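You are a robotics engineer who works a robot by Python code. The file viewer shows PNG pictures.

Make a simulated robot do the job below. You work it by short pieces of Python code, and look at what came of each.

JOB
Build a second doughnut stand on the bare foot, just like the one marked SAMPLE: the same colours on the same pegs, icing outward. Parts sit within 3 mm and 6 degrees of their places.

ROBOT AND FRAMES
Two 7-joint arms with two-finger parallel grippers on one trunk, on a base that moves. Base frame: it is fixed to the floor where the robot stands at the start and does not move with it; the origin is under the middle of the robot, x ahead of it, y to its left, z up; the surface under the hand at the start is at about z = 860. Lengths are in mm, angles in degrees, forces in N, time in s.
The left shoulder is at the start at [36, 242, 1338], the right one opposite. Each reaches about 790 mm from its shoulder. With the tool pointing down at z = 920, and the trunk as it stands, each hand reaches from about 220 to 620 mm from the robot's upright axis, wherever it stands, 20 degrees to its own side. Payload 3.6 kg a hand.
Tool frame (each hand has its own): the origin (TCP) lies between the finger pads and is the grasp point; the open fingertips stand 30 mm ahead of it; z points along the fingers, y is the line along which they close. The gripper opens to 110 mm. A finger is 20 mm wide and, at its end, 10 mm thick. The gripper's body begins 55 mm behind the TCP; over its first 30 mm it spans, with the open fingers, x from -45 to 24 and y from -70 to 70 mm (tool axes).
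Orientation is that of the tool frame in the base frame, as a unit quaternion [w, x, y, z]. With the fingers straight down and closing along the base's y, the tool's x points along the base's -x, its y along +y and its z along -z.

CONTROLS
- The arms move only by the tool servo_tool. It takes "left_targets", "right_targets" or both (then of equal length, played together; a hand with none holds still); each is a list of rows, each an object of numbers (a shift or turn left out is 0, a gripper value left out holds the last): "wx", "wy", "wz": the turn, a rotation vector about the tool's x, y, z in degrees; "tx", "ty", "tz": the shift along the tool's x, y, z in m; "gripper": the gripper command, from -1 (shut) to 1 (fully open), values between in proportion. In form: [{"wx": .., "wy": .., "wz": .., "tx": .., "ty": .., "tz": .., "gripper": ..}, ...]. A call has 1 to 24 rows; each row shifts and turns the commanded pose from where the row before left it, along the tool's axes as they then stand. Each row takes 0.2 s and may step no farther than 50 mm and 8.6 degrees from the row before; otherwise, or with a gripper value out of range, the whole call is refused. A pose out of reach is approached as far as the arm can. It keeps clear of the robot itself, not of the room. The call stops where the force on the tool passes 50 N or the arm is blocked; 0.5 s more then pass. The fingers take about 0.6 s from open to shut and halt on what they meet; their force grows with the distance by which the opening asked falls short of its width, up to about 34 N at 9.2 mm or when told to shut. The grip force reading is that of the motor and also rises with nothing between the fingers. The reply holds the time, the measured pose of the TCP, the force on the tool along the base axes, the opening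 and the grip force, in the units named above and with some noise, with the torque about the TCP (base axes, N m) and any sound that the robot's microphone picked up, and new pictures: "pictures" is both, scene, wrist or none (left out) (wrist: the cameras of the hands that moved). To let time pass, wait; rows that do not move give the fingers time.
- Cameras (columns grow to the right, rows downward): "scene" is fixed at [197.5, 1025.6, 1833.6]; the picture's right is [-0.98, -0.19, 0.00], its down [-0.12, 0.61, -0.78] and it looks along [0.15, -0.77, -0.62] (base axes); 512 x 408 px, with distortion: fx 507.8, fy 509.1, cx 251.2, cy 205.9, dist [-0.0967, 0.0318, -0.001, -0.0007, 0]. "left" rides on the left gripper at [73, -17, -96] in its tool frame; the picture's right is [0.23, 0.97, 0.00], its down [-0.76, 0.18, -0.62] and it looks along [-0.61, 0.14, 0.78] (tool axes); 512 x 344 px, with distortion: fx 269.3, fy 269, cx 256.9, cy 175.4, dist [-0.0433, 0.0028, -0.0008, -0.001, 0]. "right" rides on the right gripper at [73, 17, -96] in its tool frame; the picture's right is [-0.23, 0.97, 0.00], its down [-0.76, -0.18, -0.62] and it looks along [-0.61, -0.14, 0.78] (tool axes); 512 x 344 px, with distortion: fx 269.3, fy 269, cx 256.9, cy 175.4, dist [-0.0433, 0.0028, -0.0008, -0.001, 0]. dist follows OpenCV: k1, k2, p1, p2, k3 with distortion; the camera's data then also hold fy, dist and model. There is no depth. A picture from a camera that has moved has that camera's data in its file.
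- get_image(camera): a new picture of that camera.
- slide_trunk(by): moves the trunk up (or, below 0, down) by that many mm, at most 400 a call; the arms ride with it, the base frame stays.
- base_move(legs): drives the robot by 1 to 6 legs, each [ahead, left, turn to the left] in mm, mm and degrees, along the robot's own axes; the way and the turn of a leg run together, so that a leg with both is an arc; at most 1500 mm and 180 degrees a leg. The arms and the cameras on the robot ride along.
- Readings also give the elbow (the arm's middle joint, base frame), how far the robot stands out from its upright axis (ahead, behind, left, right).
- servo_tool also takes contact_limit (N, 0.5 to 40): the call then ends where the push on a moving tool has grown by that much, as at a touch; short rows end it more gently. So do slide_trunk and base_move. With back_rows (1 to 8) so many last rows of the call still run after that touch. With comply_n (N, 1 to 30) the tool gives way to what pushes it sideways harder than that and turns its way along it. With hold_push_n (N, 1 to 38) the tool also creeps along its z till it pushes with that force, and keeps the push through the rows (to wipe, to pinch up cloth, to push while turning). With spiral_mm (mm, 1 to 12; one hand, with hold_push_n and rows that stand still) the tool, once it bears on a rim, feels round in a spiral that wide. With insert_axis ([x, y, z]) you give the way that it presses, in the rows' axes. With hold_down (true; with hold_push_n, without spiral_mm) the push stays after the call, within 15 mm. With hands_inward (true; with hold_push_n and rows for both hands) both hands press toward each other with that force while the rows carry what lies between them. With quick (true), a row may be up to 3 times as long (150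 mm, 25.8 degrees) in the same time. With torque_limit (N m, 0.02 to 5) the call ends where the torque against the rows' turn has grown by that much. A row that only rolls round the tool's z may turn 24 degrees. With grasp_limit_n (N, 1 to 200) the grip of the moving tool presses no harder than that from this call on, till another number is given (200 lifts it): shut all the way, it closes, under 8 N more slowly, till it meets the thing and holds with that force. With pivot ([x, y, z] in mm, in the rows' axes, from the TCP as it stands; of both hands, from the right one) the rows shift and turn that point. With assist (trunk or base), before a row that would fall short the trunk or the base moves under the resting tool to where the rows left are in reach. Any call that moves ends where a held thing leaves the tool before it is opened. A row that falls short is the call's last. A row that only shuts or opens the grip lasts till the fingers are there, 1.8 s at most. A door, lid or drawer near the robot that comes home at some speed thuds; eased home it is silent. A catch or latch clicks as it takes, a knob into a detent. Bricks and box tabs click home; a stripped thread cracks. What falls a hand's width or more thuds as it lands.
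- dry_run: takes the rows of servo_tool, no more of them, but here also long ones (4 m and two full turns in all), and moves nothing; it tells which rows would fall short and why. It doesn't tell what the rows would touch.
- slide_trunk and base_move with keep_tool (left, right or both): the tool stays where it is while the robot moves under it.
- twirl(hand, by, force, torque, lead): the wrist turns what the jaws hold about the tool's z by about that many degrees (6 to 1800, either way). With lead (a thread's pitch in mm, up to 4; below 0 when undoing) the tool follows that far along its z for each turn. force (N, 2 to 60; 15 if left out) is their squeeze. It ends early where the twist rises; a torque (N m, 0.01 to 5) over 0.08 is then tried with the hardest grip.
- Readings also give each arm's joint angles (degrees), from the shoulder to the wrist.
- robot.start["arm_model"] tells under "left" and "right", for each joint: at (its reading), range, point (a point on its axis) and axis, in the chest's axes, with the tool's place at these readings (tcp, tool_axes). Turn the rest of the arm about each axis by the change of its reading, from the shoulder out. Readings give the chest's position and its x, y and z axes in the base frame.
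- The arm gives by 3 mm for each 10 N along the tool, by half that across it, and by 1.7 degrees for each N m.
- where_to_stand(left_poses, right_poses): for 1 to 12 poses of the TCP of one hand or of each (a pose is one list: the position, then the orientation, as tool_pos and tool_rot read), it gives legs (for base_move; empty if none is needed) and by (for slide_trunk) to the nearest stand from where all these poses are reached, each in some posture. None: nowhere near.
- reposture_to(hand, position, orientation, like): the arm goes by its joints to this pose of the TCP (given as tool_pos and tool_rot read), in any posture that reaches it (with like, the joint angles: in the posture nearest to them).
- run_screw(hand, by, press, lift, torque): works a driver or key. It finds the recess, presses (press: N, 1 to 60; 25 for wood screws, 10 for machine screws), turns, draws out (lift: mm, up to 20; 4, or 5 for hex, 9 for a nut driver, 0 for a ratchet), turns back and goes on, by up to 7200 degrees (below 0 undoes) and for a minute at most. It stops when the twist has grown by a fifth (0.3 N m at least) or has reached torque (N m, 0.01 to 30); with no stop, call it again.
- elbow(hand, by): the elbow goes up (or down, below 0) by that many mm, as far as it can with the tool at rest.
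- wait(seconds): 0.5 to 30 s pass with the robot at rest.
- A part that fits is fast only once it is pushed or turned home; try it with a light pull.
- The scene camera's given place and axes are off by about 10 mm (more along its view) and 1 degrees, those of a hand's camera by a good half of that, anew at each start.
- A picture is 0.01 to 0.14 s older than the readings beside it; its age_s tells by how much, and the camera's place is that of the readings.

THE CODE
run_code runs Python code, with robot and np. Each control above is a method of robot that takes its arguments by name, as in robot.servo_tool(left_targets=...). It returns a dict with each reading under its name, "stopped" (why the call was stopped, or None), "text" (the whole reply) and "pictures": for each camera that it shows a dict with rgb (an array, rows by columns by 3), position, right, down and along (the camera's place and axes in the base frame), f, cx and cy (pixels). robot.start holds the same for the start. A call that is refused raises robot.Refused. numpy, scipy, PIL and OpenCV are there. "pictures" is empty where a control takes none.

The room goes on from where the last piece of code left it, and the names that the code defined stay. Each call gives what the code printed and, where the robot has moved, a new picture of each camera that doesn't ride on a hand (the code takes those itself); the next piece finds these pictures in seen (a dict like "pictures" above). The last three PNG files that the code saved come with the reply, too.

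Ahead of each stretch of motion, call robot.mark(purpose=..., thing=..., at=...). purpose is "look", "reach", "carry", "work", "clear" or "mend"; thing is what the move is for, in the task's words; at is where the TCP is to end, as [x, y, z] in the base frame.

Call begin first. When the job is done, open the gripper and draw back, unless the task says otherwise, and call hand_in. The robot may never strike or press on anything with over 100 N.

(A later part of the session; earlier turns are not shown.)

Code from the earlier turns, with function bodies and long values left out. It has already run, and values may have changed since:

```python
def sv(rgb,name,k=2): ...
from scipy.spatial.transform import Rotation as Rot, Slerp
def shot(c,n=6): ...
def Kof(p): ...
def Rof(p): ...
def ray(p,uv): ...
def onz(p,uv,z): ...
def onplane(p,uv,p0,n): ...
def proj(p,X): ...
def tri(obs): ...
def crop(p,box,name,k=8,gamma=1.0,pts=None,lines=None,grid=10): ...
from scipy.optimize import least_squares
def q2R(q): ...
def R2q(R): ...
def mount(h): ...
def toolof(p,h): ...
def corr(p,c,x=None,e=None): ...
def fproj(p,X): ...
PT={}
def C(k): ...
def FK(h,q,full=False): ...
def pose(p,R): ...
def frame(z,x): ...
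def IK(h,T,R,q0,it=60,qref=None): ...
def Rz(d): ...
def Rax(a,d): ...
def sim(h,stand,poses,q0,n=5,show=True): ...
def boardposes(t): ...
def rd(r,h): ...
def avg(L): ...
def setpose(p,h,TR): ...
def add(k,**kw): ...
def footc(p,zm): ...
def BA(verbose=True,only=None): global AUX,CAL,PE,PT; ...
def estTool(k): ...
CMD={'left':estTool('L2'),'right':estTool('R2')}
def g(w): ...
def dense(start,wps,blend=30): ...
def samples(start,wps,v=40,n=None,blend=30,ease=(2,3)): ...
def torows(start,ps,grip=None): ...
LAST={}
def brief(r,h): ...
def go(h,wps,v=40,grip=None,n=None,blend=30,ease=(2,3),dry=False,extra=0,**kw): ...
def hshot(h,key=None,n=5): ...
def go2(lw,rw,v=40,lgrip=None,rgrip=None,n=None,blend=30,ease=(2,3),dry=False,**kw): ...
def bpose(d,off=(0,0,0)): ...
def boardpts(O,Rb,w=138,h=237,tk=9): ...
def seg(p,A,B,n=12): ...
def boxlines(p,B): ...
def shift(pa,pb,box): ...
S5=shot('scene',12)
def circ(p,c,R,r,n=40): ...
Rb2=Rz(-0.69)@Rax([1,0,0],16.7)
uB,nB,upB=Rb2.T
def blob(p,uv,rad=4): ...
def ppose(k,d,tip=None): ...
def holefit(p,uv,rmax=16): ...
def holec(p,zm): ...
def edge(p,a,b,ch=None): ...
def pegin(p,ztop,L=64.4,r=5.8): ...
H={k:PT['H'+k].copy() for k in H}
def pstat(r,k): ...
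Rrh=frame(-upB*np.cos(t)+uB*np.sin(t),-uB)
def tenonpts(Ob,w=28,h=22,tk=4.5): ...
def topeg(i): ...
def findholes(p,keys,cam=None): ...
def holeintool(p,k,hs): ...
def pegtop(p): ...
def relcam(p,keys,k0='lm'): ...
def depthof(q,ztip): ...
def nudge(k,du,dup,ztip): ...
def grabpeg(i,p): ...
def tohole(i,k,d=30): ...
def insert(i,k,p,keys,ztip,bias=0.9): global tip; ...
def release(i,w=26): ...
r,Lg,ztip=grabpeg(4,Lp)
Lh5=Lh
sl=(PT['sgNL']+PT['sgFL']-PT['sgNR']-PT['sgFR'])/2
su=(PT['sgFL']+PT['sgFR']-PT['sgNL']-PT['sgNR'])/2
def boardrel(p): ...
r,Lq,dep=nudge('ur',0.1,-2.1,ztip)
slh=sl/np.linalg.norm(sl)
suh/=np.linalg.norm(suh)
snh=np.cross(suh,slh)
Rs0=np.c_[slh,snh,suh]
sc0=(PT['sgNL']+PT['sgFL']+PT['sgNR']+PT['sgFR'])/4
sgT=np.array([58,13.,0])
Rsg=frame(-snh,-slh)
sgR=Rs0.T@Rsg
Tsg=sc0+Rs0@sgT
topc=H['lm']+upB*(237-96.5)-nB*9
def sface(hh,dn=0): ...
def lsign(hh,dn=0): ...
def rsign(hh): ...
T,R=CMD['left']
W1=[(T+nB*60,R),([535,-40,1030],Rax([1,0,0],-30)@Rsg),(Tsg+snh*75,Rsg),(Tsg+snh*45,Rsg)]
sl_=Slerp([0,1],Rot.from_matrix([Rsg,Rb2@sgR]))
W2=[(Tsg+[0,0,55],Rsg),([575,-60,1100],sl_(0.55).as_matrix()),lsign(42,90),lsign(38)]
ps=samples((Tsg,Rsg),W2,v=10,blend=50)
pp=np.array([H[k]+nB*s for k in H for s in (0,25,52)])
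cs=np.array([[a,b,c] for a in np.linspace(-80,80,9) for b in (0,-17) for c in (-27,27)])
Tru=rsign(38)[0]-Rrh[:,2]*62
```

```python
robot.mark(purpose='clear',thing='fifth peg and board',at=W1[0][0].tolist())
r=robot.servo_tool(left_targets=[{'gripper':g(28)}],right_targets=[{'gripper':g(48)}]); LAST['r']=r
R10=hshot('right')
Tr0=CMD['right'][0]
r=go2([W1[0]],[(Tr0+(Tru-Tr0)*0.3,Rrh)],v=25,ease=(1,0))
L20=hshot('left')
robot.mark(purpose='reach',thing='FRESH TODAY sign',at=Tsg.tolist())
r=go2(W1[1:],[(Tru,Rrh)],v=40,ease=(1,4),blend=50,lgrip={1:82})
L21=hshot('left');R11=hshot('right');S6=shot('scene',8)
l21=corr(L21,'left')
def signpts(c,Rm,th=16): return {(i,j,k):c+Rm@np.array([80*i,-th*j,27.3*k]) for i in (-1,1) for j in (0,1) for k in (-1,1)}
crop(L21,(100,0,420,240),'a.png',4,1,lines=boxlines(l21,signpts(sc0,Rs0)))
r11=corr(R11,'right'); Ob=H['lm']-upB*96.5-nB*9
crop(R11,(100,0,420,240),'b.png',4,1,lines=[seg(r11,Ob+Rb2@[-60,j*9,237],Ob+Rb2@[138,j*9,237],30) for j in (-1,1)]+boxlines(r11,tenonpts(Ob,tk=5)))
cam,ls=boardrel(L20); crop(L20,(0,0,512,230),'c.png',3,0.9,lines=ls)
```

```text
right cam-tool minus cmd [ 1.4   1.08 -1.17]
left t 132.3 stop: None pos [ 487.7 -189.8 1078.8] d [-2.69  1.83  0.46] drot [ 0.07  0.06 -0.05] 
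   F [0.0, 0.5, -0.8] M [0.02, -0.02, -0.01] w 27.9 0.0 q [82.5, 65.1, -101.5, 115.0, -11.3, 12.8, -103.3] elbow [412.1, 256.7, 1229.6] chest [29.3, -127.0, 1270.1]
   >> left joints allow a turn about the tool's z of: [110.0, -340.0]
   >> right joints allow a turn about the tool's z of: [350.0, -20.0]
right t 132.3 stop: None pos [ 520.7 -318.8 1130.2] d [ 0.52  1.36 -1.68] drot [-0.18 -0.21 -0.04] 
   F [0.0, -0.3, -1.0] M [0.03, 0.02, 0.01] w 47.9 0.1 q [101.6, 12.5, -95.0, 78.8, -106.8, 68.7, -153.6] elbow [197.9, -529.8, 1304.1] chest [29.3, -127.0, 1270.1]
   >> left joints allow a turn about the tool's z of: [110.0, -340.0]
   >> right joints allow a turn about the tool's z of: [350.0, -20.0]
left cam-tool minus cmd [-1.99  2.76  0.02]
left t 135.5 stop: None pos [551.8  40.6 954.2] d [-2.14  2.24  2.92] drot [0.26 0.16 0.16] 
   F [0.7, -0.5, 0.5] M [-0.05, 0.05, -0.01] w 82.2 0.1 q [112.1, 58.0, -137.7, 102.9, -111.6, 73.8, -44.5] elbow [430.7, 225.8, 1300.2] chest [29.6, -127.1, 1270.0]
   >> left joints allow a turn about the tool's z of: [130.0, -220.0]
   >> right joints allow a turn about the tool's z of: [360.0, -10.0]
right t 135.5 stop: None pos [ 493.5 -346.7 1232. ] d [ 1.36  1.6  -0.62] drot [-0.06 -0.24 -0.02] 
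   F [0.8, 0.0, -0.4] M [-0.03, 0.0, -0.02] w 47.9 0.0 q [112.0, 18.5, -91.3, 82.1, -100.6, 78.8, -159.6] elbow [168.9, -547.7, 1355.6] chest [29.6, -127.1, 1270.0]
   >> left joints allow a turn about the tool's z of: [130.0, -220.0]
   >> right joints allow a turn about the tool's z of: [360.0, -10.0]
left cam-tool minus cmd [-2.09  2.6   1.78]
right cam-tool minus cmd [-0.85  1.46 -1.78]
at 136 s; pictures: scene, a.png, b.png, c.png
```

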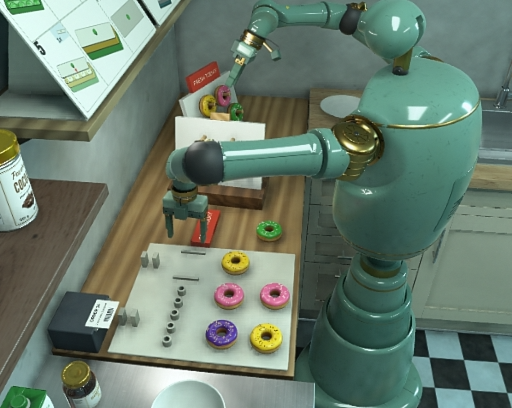

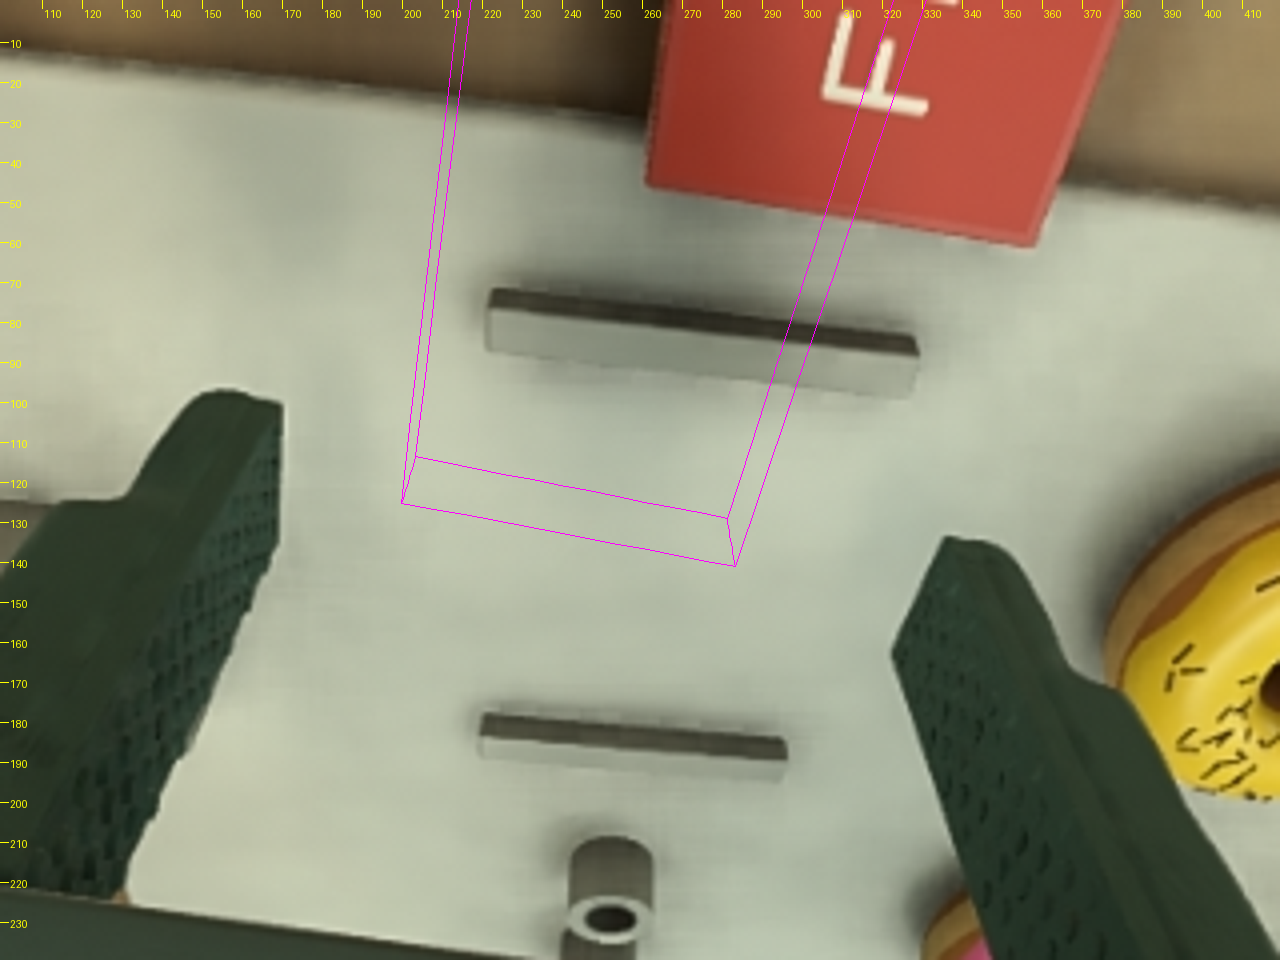

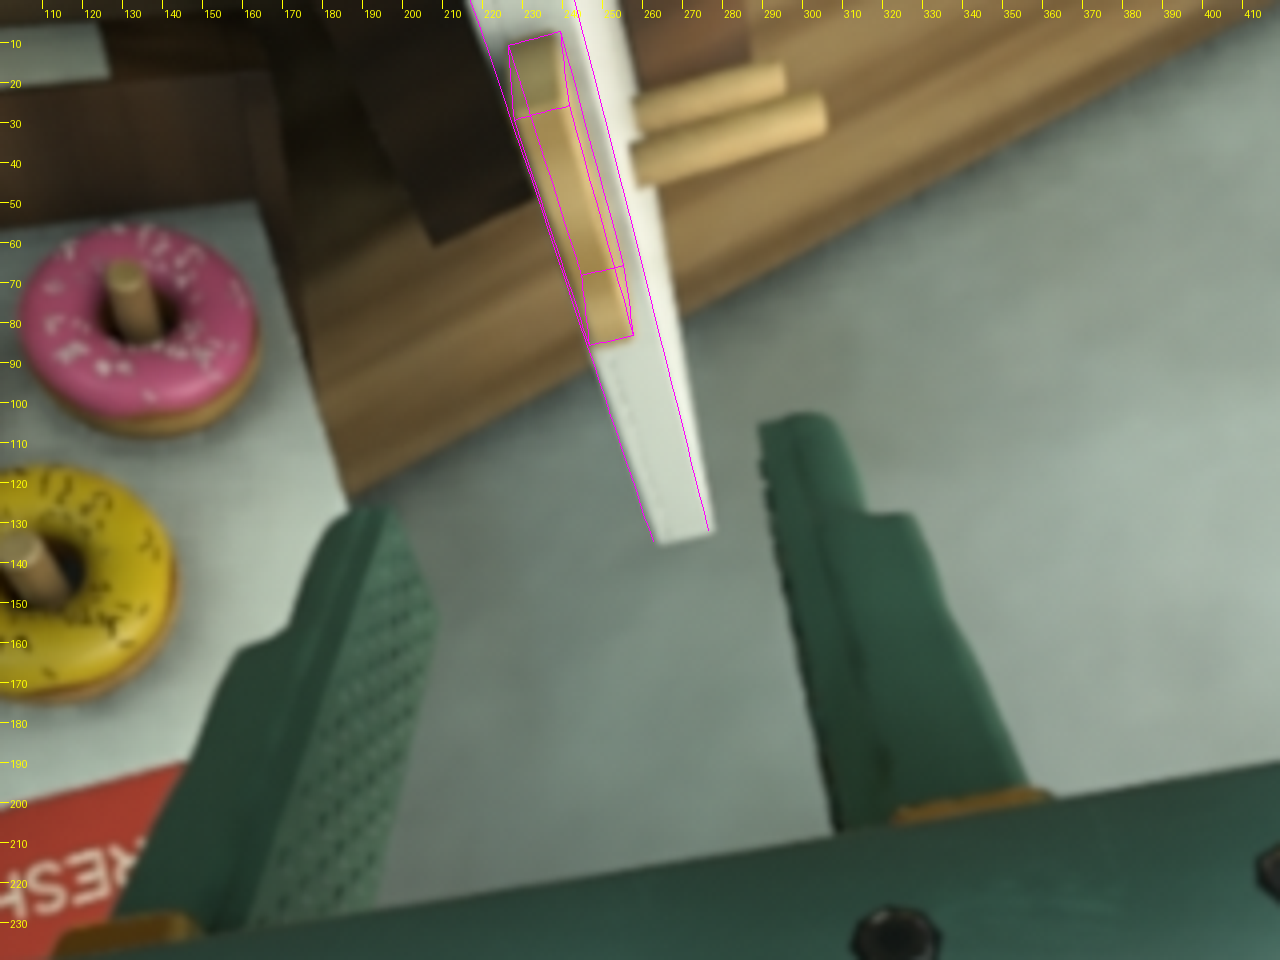

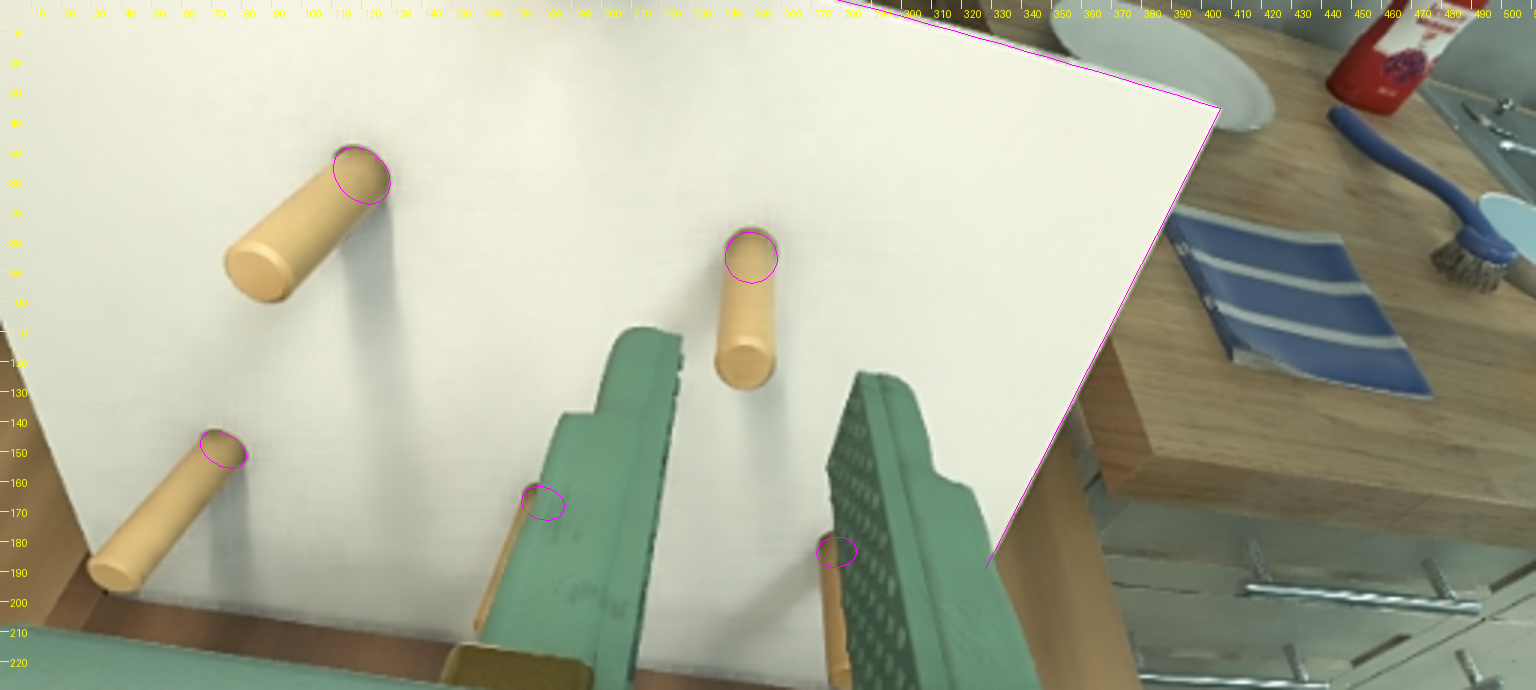

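```python
S6=shot('scene',10);L21=hshot('left'); l21=corr(L21,'left'); s0=C('S0')
for z in (879,881,883):
    a_,b_=onz(l21,(260.8,46),z),onz(l21,(358.3,61.5),z); print(z,a_,b_,np.linalg.norm(a_-b_),onz(l21,(265.6,0),z-0.5),onz(l21,(380,0),z-0.5))
crop(S6,(160,185,300,290),'a.png',9,0.8); sv(L21['rgb'],'b.png',2.5)
D=np.abs(S6['rgb']/S6['rgb'].mean()-S5['rgb']/S5['rgb'].mean()).mean(2); sv(np.clip(D*400,0,255),'c.png',2)
```

```text
left cam-tool minus cmd [-2.09  2.6   1.78]
879 [552.82  17.67 879.  ] [495.06  15.52 879.  ] 57.79548008202362 [554.63  -5.08 878.5 ] [497.53 -16.28 878.5 ]
881 [552.95  16.95 881.  ] [495.93  14.83 881.  ] 57.058975492120155 [554.73  -5.51 880.5 ] [498.36 -16.56 880.5 ]
883 [553.08  16.23 883.  ] [496.79  14.14 883.  ] 56.32247090221667 [554.84  -5.94 882.5 ] [499.19 -16.84 882.5 ]
at 136 s; pictures: a.png, b.png, c.png
```

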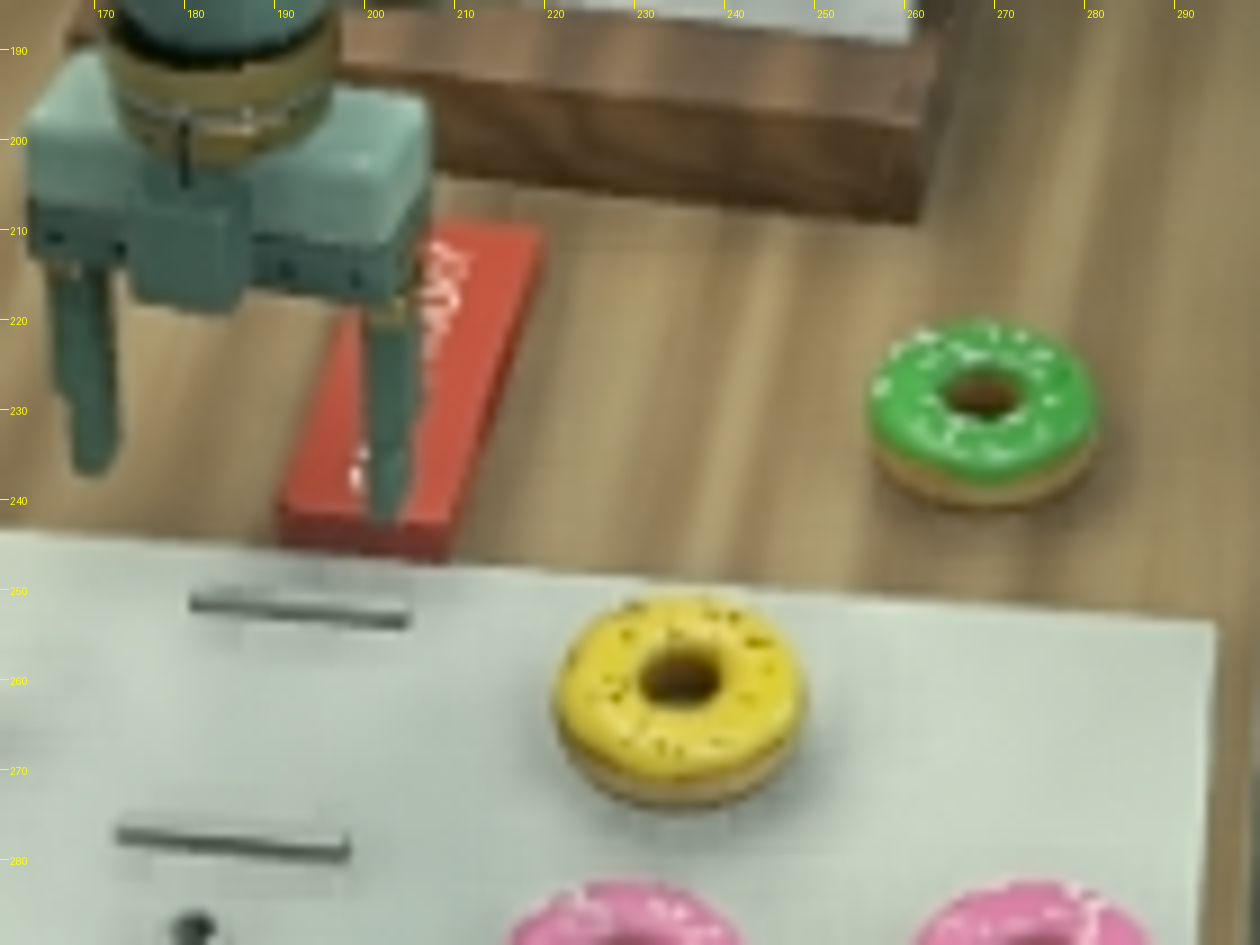

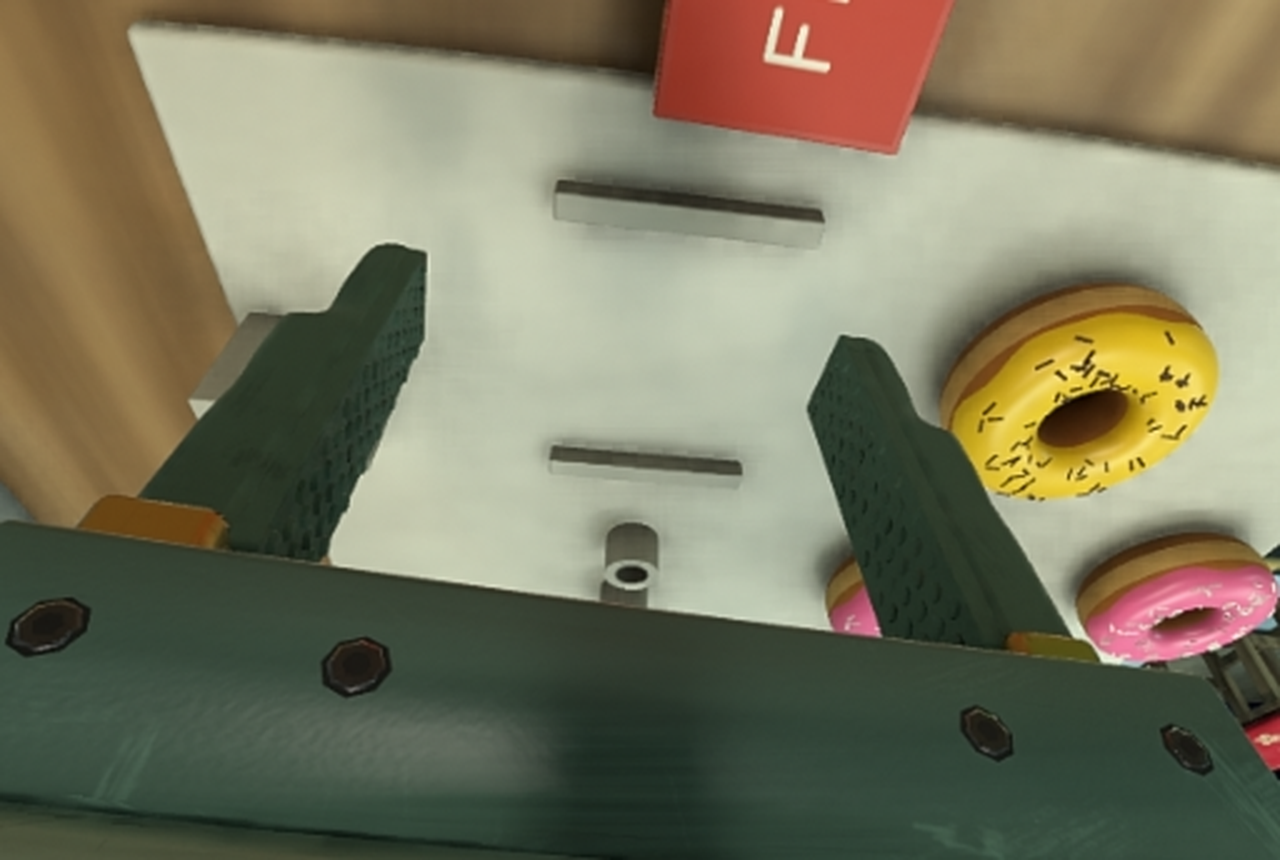

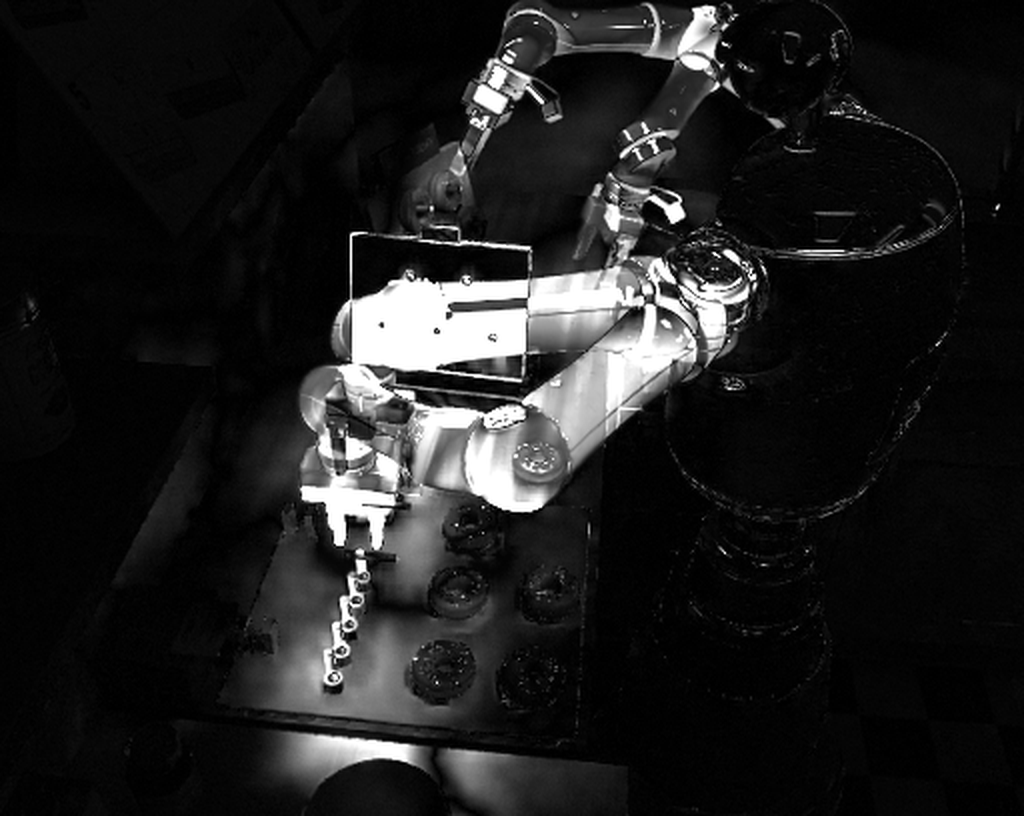

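```python
FL,NL=onz(l21,(260.8,46),883),onz(l21,(358.3,61.5),883)
NR=onz(s0,(220,209.9),878.5); print(NR,onz(s0,(209.6,242.2),883),onz(s0,(190.3,240.7),883))
slh=onz(s0,(209.6,242.2),883)-NR; print(np.linalg.norm(slh),np.degrees(np.arctan2(-slh[0],slh[1])))
yaw=3.2
slh=Rz(yaw)@np.array([0,1,0.026]);slh/=np.linalg.norm(slh); suh=Rz(yaw)@np.array([1.,0,0]); snh=np.cross(suh,slh); Rs0=np.c_[slh,snh,suh]
sc0=(FL+NL)/2-80*slh; Rsg=frame(-snh,-slh); Tsg=sc0+Rs0@sgT; print(Tsg)
CMD['left']=toolof(L21,'left')
robot.mark(purpose='reach',thing='FRESH TODAY sign',at=Tsg.tolist())
r=go('left',[(Tsg+snh*32,Rsg)],v=25,ease=(1,2))
L22=hshot('left'); l22=corr(L22,'left'); S7=shot('scene',6)
crop(L22,(100,0,420,240),'a.png',4,1,lines=boxlines(l22,signpts(sc0,Rs0)))
crop(S7,(160,185,300,290),'b.png',8,0.8,pts=fproj(s0,list(signpts(sc0,Rs0).values())))
```

```text
[ 502.99 -146.34  878.5 ] [497.86   7.67 883.  ] [553.22  11.41 883.  ]
154.16392805695304 1.9076532284641465
[526.18  -7.11 895.42]
left t 136.8 stop: None pos [526.8  -8.1 925. ] d [ 0.57 -0.16 -2.41] drot [ 0.06 -0.28 -0.12] 
   F [0.9, 0.5, 0.9] M [0.0, -0.02, -0.03] w 82.2 0.1 q [99.8, 57.0, -125.9, 105.2, -116.4, 70.8, -30.5] elbow [436.8, 215.7, 1268.6] chest [29.2, -127.0, 1270.6]
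   >> left joints allow a turn about the tool's z of: [140.0, -210.0]
left cam-tool minus cmd [ 1.12  1.73 -1.2 ]
at 137 s; pictures: scene, a.png, b.png
```

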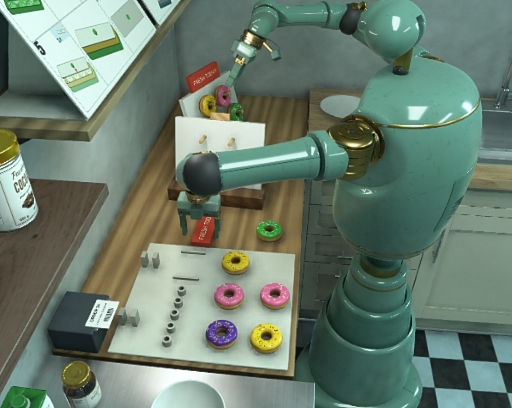

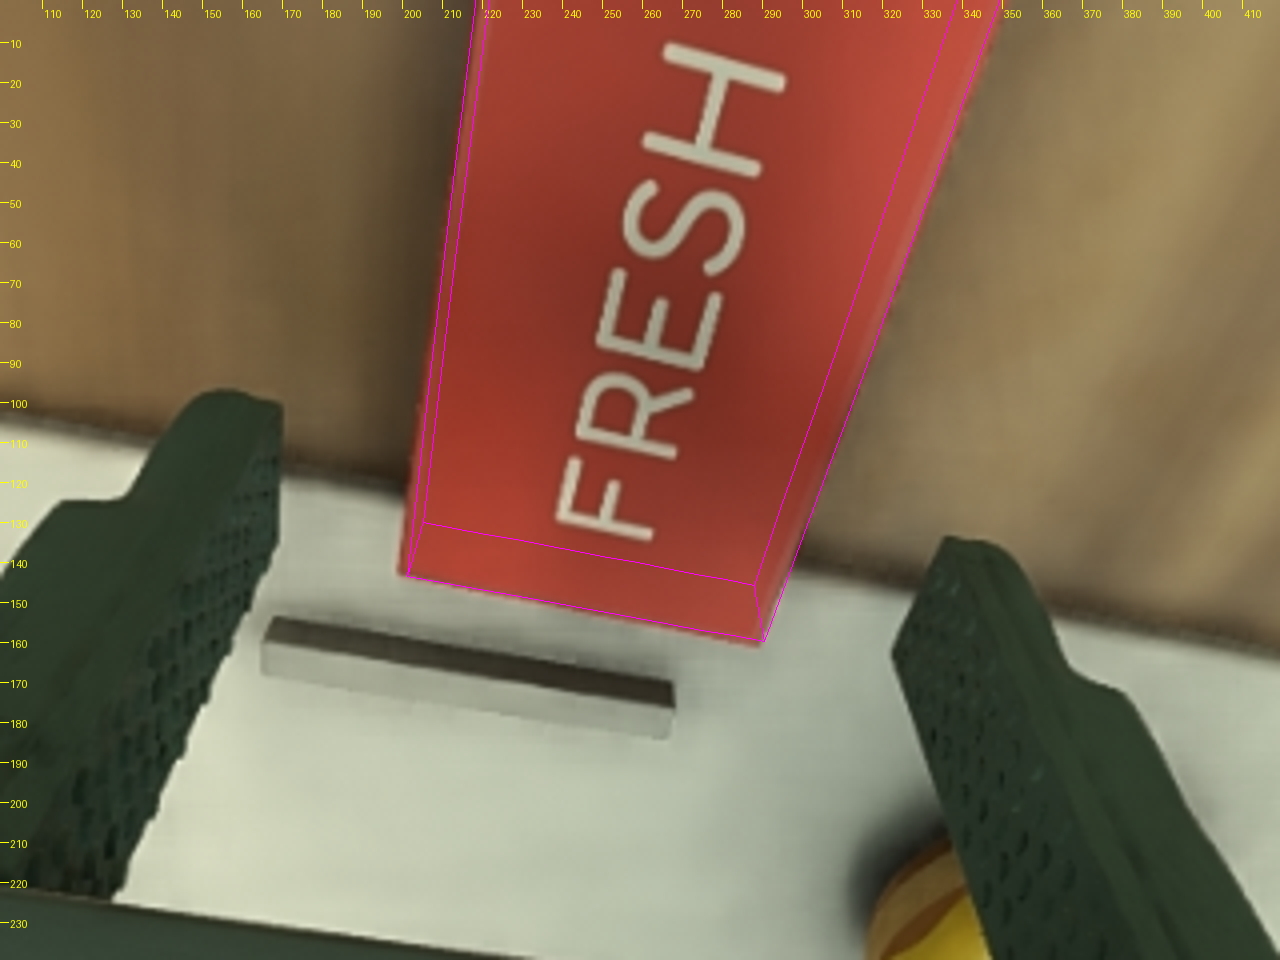

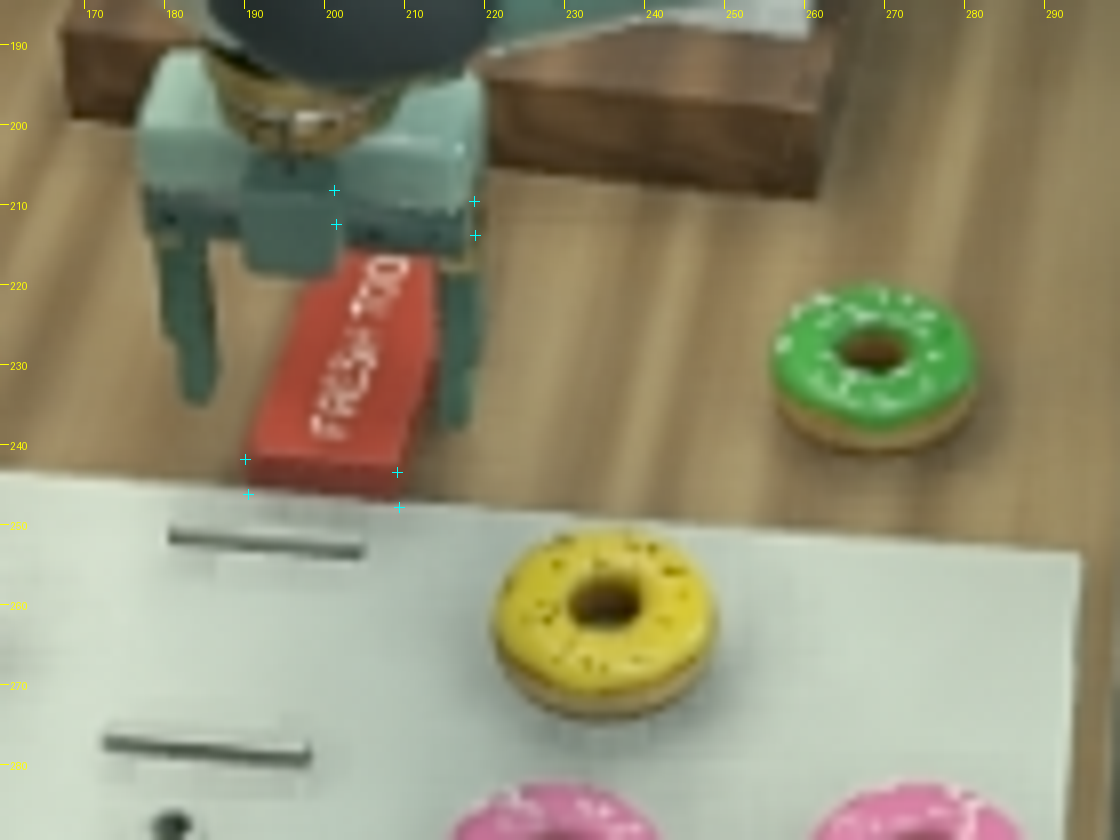

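```python
CMD['left']=avg([toolof(L22,'left'),toolof(L22,'left'),CMD['left']])
Tsg=Tsg+[0.6,0,0]
r=go('left',[(Tsg,Rsg)],v=16,ease=(1,2),grip={0:72})
L23=hshot('left')
assert r['left_wrist_force'][2]<4
r=robot.servo_tool(left_targets=[{'gripper':-1}],grasp_limit_n=22); LAST['r']=r; brief(r,'left')
L24=hshot('left')
if 50<r['left_gripper_width']<59:
    sl_=Slerp([0,1],Rot.from_matrix([Rsg,Rb2@sgR]))
    W2=[(Tsg+[0,10,60],Rsg),([570,-50,1100],sl_(0.55).as_matrix()),lsign(42,90),lsign(38)]
    ps=samples((Tsg,Rsg),W2,v=10,blend=50)
    dmin=min(np.linalg.norm((T_+(R_@sgR.T@(cs-sgT).T).T)[:,None]-pp[None],axis=2).min() for T_,R_ in ps); print('min dist sign-pegs',dmin)
    assert dmin>40
    robot.mark(purpose='carry',thing='FRESH TODAY sign to the top of the board',at=lsign(38)[0].tolist())
    r=go('left',W2,v=36,blend=50,ease=(2,4))
L25=hshot('left');R12=hshot('right');S8=shot('scene',8)
l25=corr(L25,'left');r12=corr(R12,'right')
T,R=toolof(L25,'left'); Rsn=R@sgR.T; scn=T-Rsn@sgT
crop(L25,(60,0,460,240),'a.png',3.5,1,lines=boxlines(l25,signpts(scn,Rsn))+boxlines(l25,tenonpts(Ob,tk=5)))
crop(R12,(150,0,380,220),'b.png',5,1,lines=boxlines(r12,signpts(scn,Rsn))+boxlines(r12,tenonpts(Ob,tk=5)))
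```

```text
left t 138.1 stop: None pos [528.   -8.  895.2] d [ 1.22 -0.89 -0.22] drot [-0.04  0.28 -0.12] 
   F [0.5, -0.2, 0.4] M [-0.03, 0.0, 0.01] w 72.4 0.1 q [94.7, 54.9, -125.4, 101.1, -116.1, 66.7, -29.9] elbow [444.4, 207.6, 1254.5] chest [29.4, -127.1, 1270.6]
   >> left joints allow a turn about the tool's z of: [140.0, -210.0]
left cam-tool minus cmd [ 1.36 -0.34 -1.35]
left t 139.0 stop: None pos [527.9  -8.9 895.1] d [ 1.12 -1.79 -0.32] drot [ 0.04  0.2  -0.12] 
   F [0.7, 0.3, 0.5] M [-0.03, 0.02, -0.02] w 55.0 20.5 q [94.8, 54.9, -125.3, 101.2, -116.2, 66.8, -29.8] elbow [438.8, 206.6, 1250.3] chest [30.1, -127.9, 1270.2]
   >> left_mean force: [0.05, 0.2, 0.24]
   >> right_mean force: [-0.02, 0.2, -0.19]
   >> left joints allow a turn about the tool's z of: [140.0, -210.0]
left cam-tool minus cmd [ 2.27 -0.4  -1.19]
min dist sign-pegs 55.142747964909255
left t 144.4 stop: None pos [ 590.9 -310.3 1168.1] d [ 0.07 -2.05 -0.16] drot [0.13 0.   0.12] 
   F [0.6, 0.2, -1.8] M [0.04, -0.04, -0.02] w 55.0 19.8 q [86.9, 41.2, -85.8, 83.8, -50.5, 30.1, -154.1] elbow [461.1, 129.8, 1236.5] chest [29.1, -127.6, 1269.3]
   >> left joints allow a turn about the tool's z of: [20.0, -360.0]
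left cam-tool minus cmd [ 1.73 -0.35 -1.31]
right cam-tool minus cmd [-0.76  1.07 -1.41]
at 144 s; pictures: scene, a.png, b.png
```

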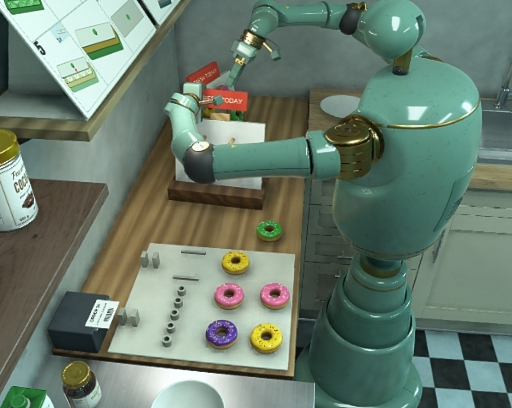

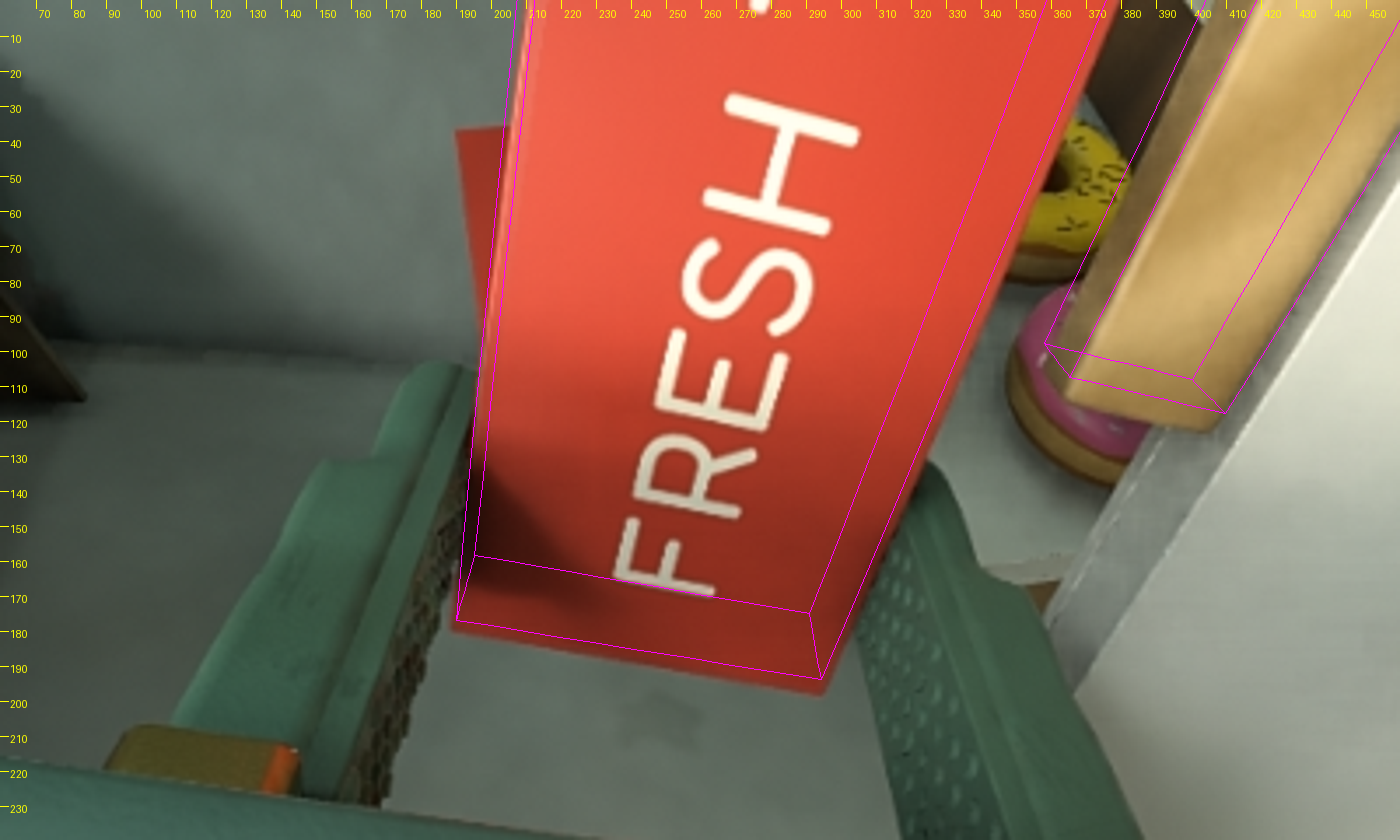

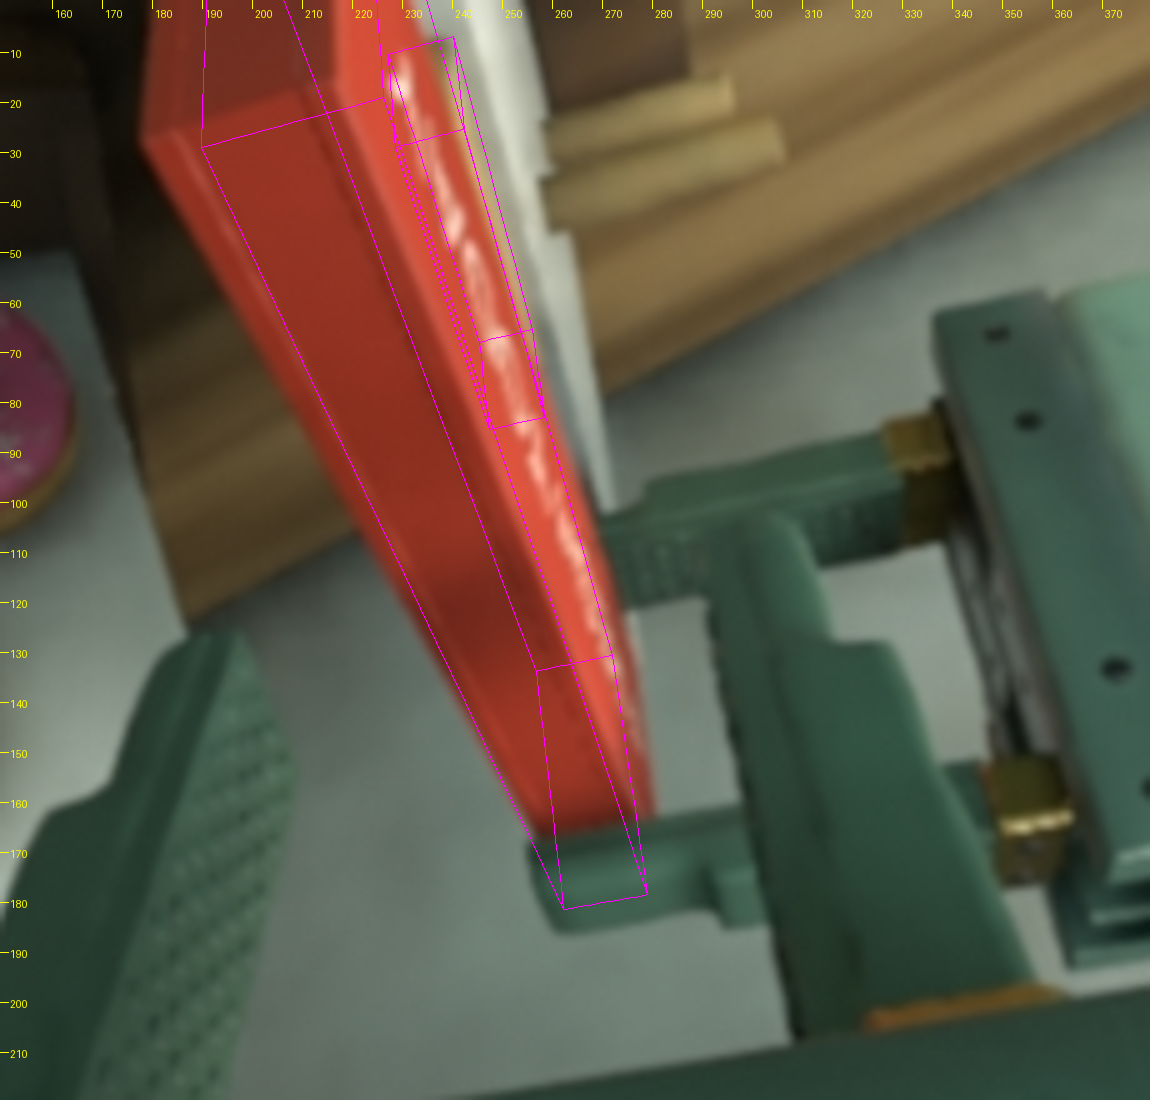

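```python
def linedist(cam,A,B,uv):
    o,d=ray(cam,uv); n=np.cross(A-o,B-o); n/=np.linalg.norm(n); return (d@n)*cam['f']
def mv(cam,t): c=dict(cam); c['position']=cam['position']+t; return c
r11b=dict(r12)
print(shift(R11,R12,(100,50,170,170)))
def fitf(x,rep=False):
    Rm=Rb2@Rot.from_rotvec(np.radians(x[3:6])).as_matrix(); c=sface(38)+Rb2@x[:3]; th=x[6]; hl=x[7]
    S=lambda i,j,k:c+Rm@np.array([hl*i,-th*j,27.5*k])
    tu,tn,tv,tw,tk,hh,yw=x[8:15]; Rt=Rb2@Rax([0,0,1],yw); Tn=lambda i,j,k:topc+Rb2@[tu,tn,tv]+Rt@np.array([tw*i,tk*j,hh*k])
    Bd=lambda j:topc+Rb2@[tu,tn,tv]+Rt@np.array([138.3,9*j,0])
    cl=mv(l25,x[15:18]);cr=mv(r12,x[18:21])
    pt=lambda cam,X,uv:fproj(cam,X)[0]-uv
    r=[pt(cr,S(-1,1,1),(177.5,27.5)),pt(cr,S(-1,0,1),(216.5,15.9)),[linedist(cr,S(-1,1,1),S(1,1,1),(256.5,167.1)),linedist(cr,S(-1,0,1),S(1,0,1),(273.9,163.9)),linedist(cr,S(-1,0,-1),S(1,0,-1),(233.1,-0.5)),linedist(cr,S(-1,0,-1),S(1,0,-1),(269.1,102.5))],
       pt(cr,Tn(-1,-1,0),(226.5,10.8)),pt(cr,Tn(-1,1,0),(239.5,7.8)),pt(cr,Tn(1,-1,1),(247,86.2)),pt(cr,Tn(1,1,1),(258,84)),pt(cr,Bd(-1),(264.2,135.8)),pt(cr,Bd(1),(278.5,132.5)),
       pt(cl,S(1,0,1),(187.8,179.5)),pt(cl,S(1,0,-1),(294.6,198.4)),[linedist(cl,S(-1,0,-1),S(1,0,-1),(379.2,-.5)),linedist(cl,S(-1,0,1),S(1,0,1),(211.2,-.5))],pt(cl,Tn(1,1,1),(362.9,113.2)),pt(cl,Tn(1,1,0),(406.1,123.5))]
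    r=np.concatenate(r)
    if rep: print(r)
    return np.r_[r/0.6,(hl-80)/0.5,x[15:21]/0.8,tu/1,tv/1,tn/1.5]
x0=np.r_[np.zeros(6),17,80,0,0,0,29,5,22,0,np.zeros(6)]
s=least_squares(fitf,x0); fitf(s.x,True); x=s.x
print('sign off',x[:3],'rot',x[3:6],'th,hl',x[6:8],'\ntenon',x[8:15],'cams',x[15:])
crop(S8,(185,75,270,135),'a.png',14,0.9,grid=5,pts=fproj(s0,[sface(38)+Rb2@x[:3]+Rb2@[80*i,0,27.5*k] for i in (-1,1) for k in (-1,1)]+[topc+Rb2@(x[8:11]+[x[11]*i,5,22*k]) for i in (-1,1) for k in (0,1)]))
```

```text
(array([ 0.34, -0.13]), 0.946)
[ 0.37 -0.06 -0.5   0.08 -0.75  1.82  0.24 -1.7  -0.17  0.36 -0.19 -0.3   0.62  0.32  0.6  -0.09 -0.04 -0.52 -0.55 -0.1   0.67 -0.82 -0.06  0.96  0.41 -0.86
  0.14  0.04 -0.12 -0.34]
sign off [ 0.21 -1.59 -1.26] rot [ 2.14 -0.74  2.47] th,hl [17.28 80.03] 
tenon [ 1.34 -0.69  0.17 28.7   5.02 21.56  0.62] cams [-1.08  0.4   0.21  0.23 -0.17 -0.26]
at 144 s; pictures: a.png
```

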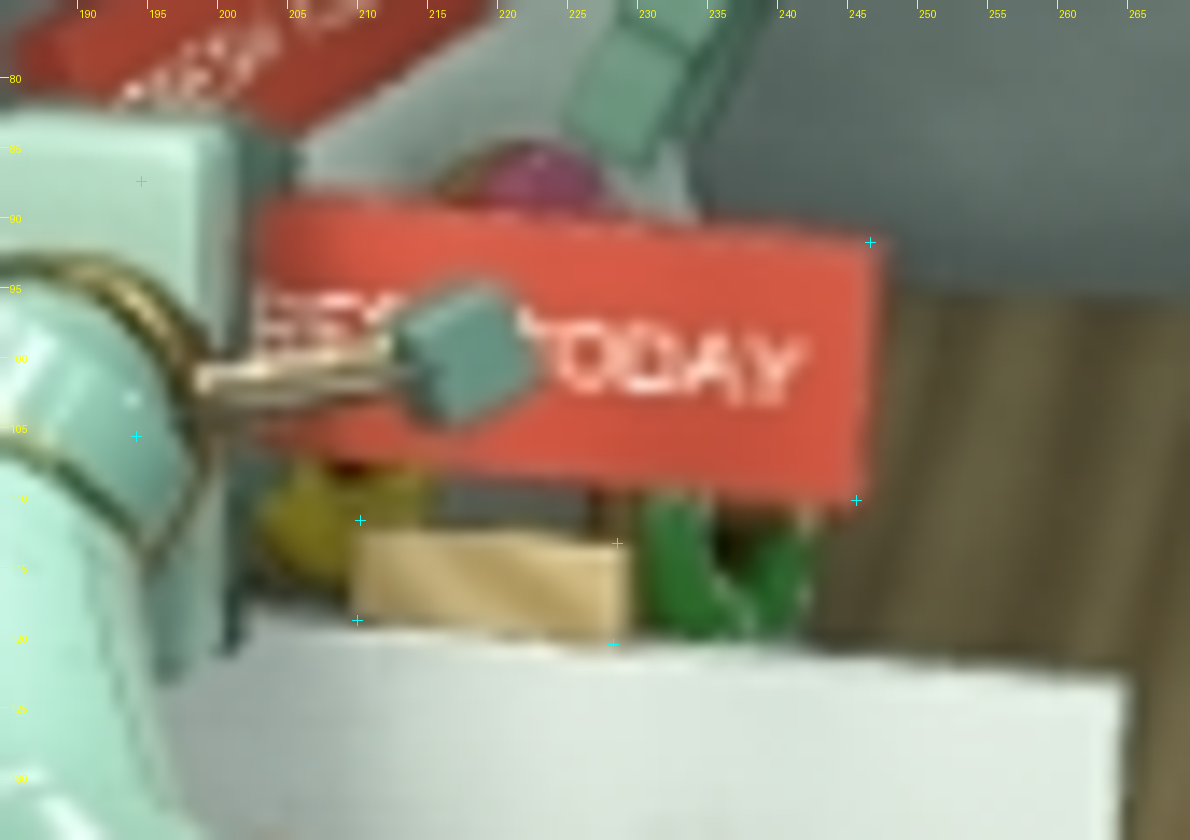

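```python
topc2=topc+Rb2@x[8:11]; Rb3=Rb2@Rax([0,0,1],0.45)
Tl,Rl=toolof(L25,'left'); CMD['left']=(Tl+x[15:18],Rl); Tl=CMD['left'][0]
Tr,Rr=toolof(R12,'right'); CMD['right']=(Tr+x[18:21],Rr)
cs_=sface(38)+Rb2@x[:3]; dR=Rb2@Rot.from_rotvec(np.radians([-0.7,0.6,-2.0])).as_matrix()@Rb2.T
ct=topc2+Rb3@[0.2,8.6,27.5+37]
Tl2=ct+dR@(Tl-cs_); Rl2=dR@Rl
Rrh2=Rb3@Rb2.T@Rrh
def rs(hh,du=0,dn=0): return topc2+Rb3@[-14+du,dn,55+hh-10],Rrh2
print(Tl2-Tl)
go2([(Tl2,Rl2)],[rs(37)],v=18,dry=True)
robot.mark(purpose='reach',thing='FRESH TODAY sign, from the left hand to the right',at=rs(37)[0].tolist())
r=go2([(Tl2,Rl2)],[rs(37)],v=18,ease=(1,3),rgrip={-2:36})
R13=hshot('right');L26=hshot('left')
r13=corr(R13,'right'); 
crop(R13,(120,0,400,240),'a.png',4,1,lines=[seg(r13,ct+Rb3@[-60,-17.2*j,27.5],ct+Rb3@[80,-17.2*j,27.5],20) for j in (0,1)])
sv(L26['rgb'],'b.png',2)
```

```text
[ 1.7  -0.48 -0.28]
6 rows every row is in reach
left t 146.0 stop: None pos [ 595.  -310.3 1167. ] d [ 2.64 -0.77 -0.47] drot [-0.3  -0.07 -0.32] 
   F [-0.1, -0.5, -0.7] M [-0.03, -0.03, -0.02] w 55.0 20.1 q [84.8, 40.0, -82.7, 80.6, -48.9, 34.9, -159.4] elbow [461.2, 124.0, 1228.8] chest [29.3, -127.7, 1269.2]
   >> left joints allow a turn about the tool's z of: [20.0, -360.0]
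   >> right joints allow a turn about the tool's z of: [360.0, -10.0]
right t 146.0 stop: None pos [ 521.  -332.2 1177.4] d [ 1.13  0.93 -0.76] drot [-0.05  0.06  0.05] 
   F [0.0, -0.4, -0.7] M [0.02, 0.05, -0.03] w 35.8 0.0 q [106.3, 13.5, -93.2, 76.7, -102.6, 73.7, -159.4] elbow [190.6, -529.0, 1328.2] chest [29.3, -127.7, 1269.2]
   >> left joints allow a turn about the tool's z of: [20.0, -360.0]
   >> right joints allow a turn about the tool's z of: [360.0, -10.0]
right cam-tool minus cmd [1.53 0.66 0.01]
left cam-tool minus cmd [ 2.2  -1.04 -0.12]
at 146 s; pictures: scene, a.png, b.png
```

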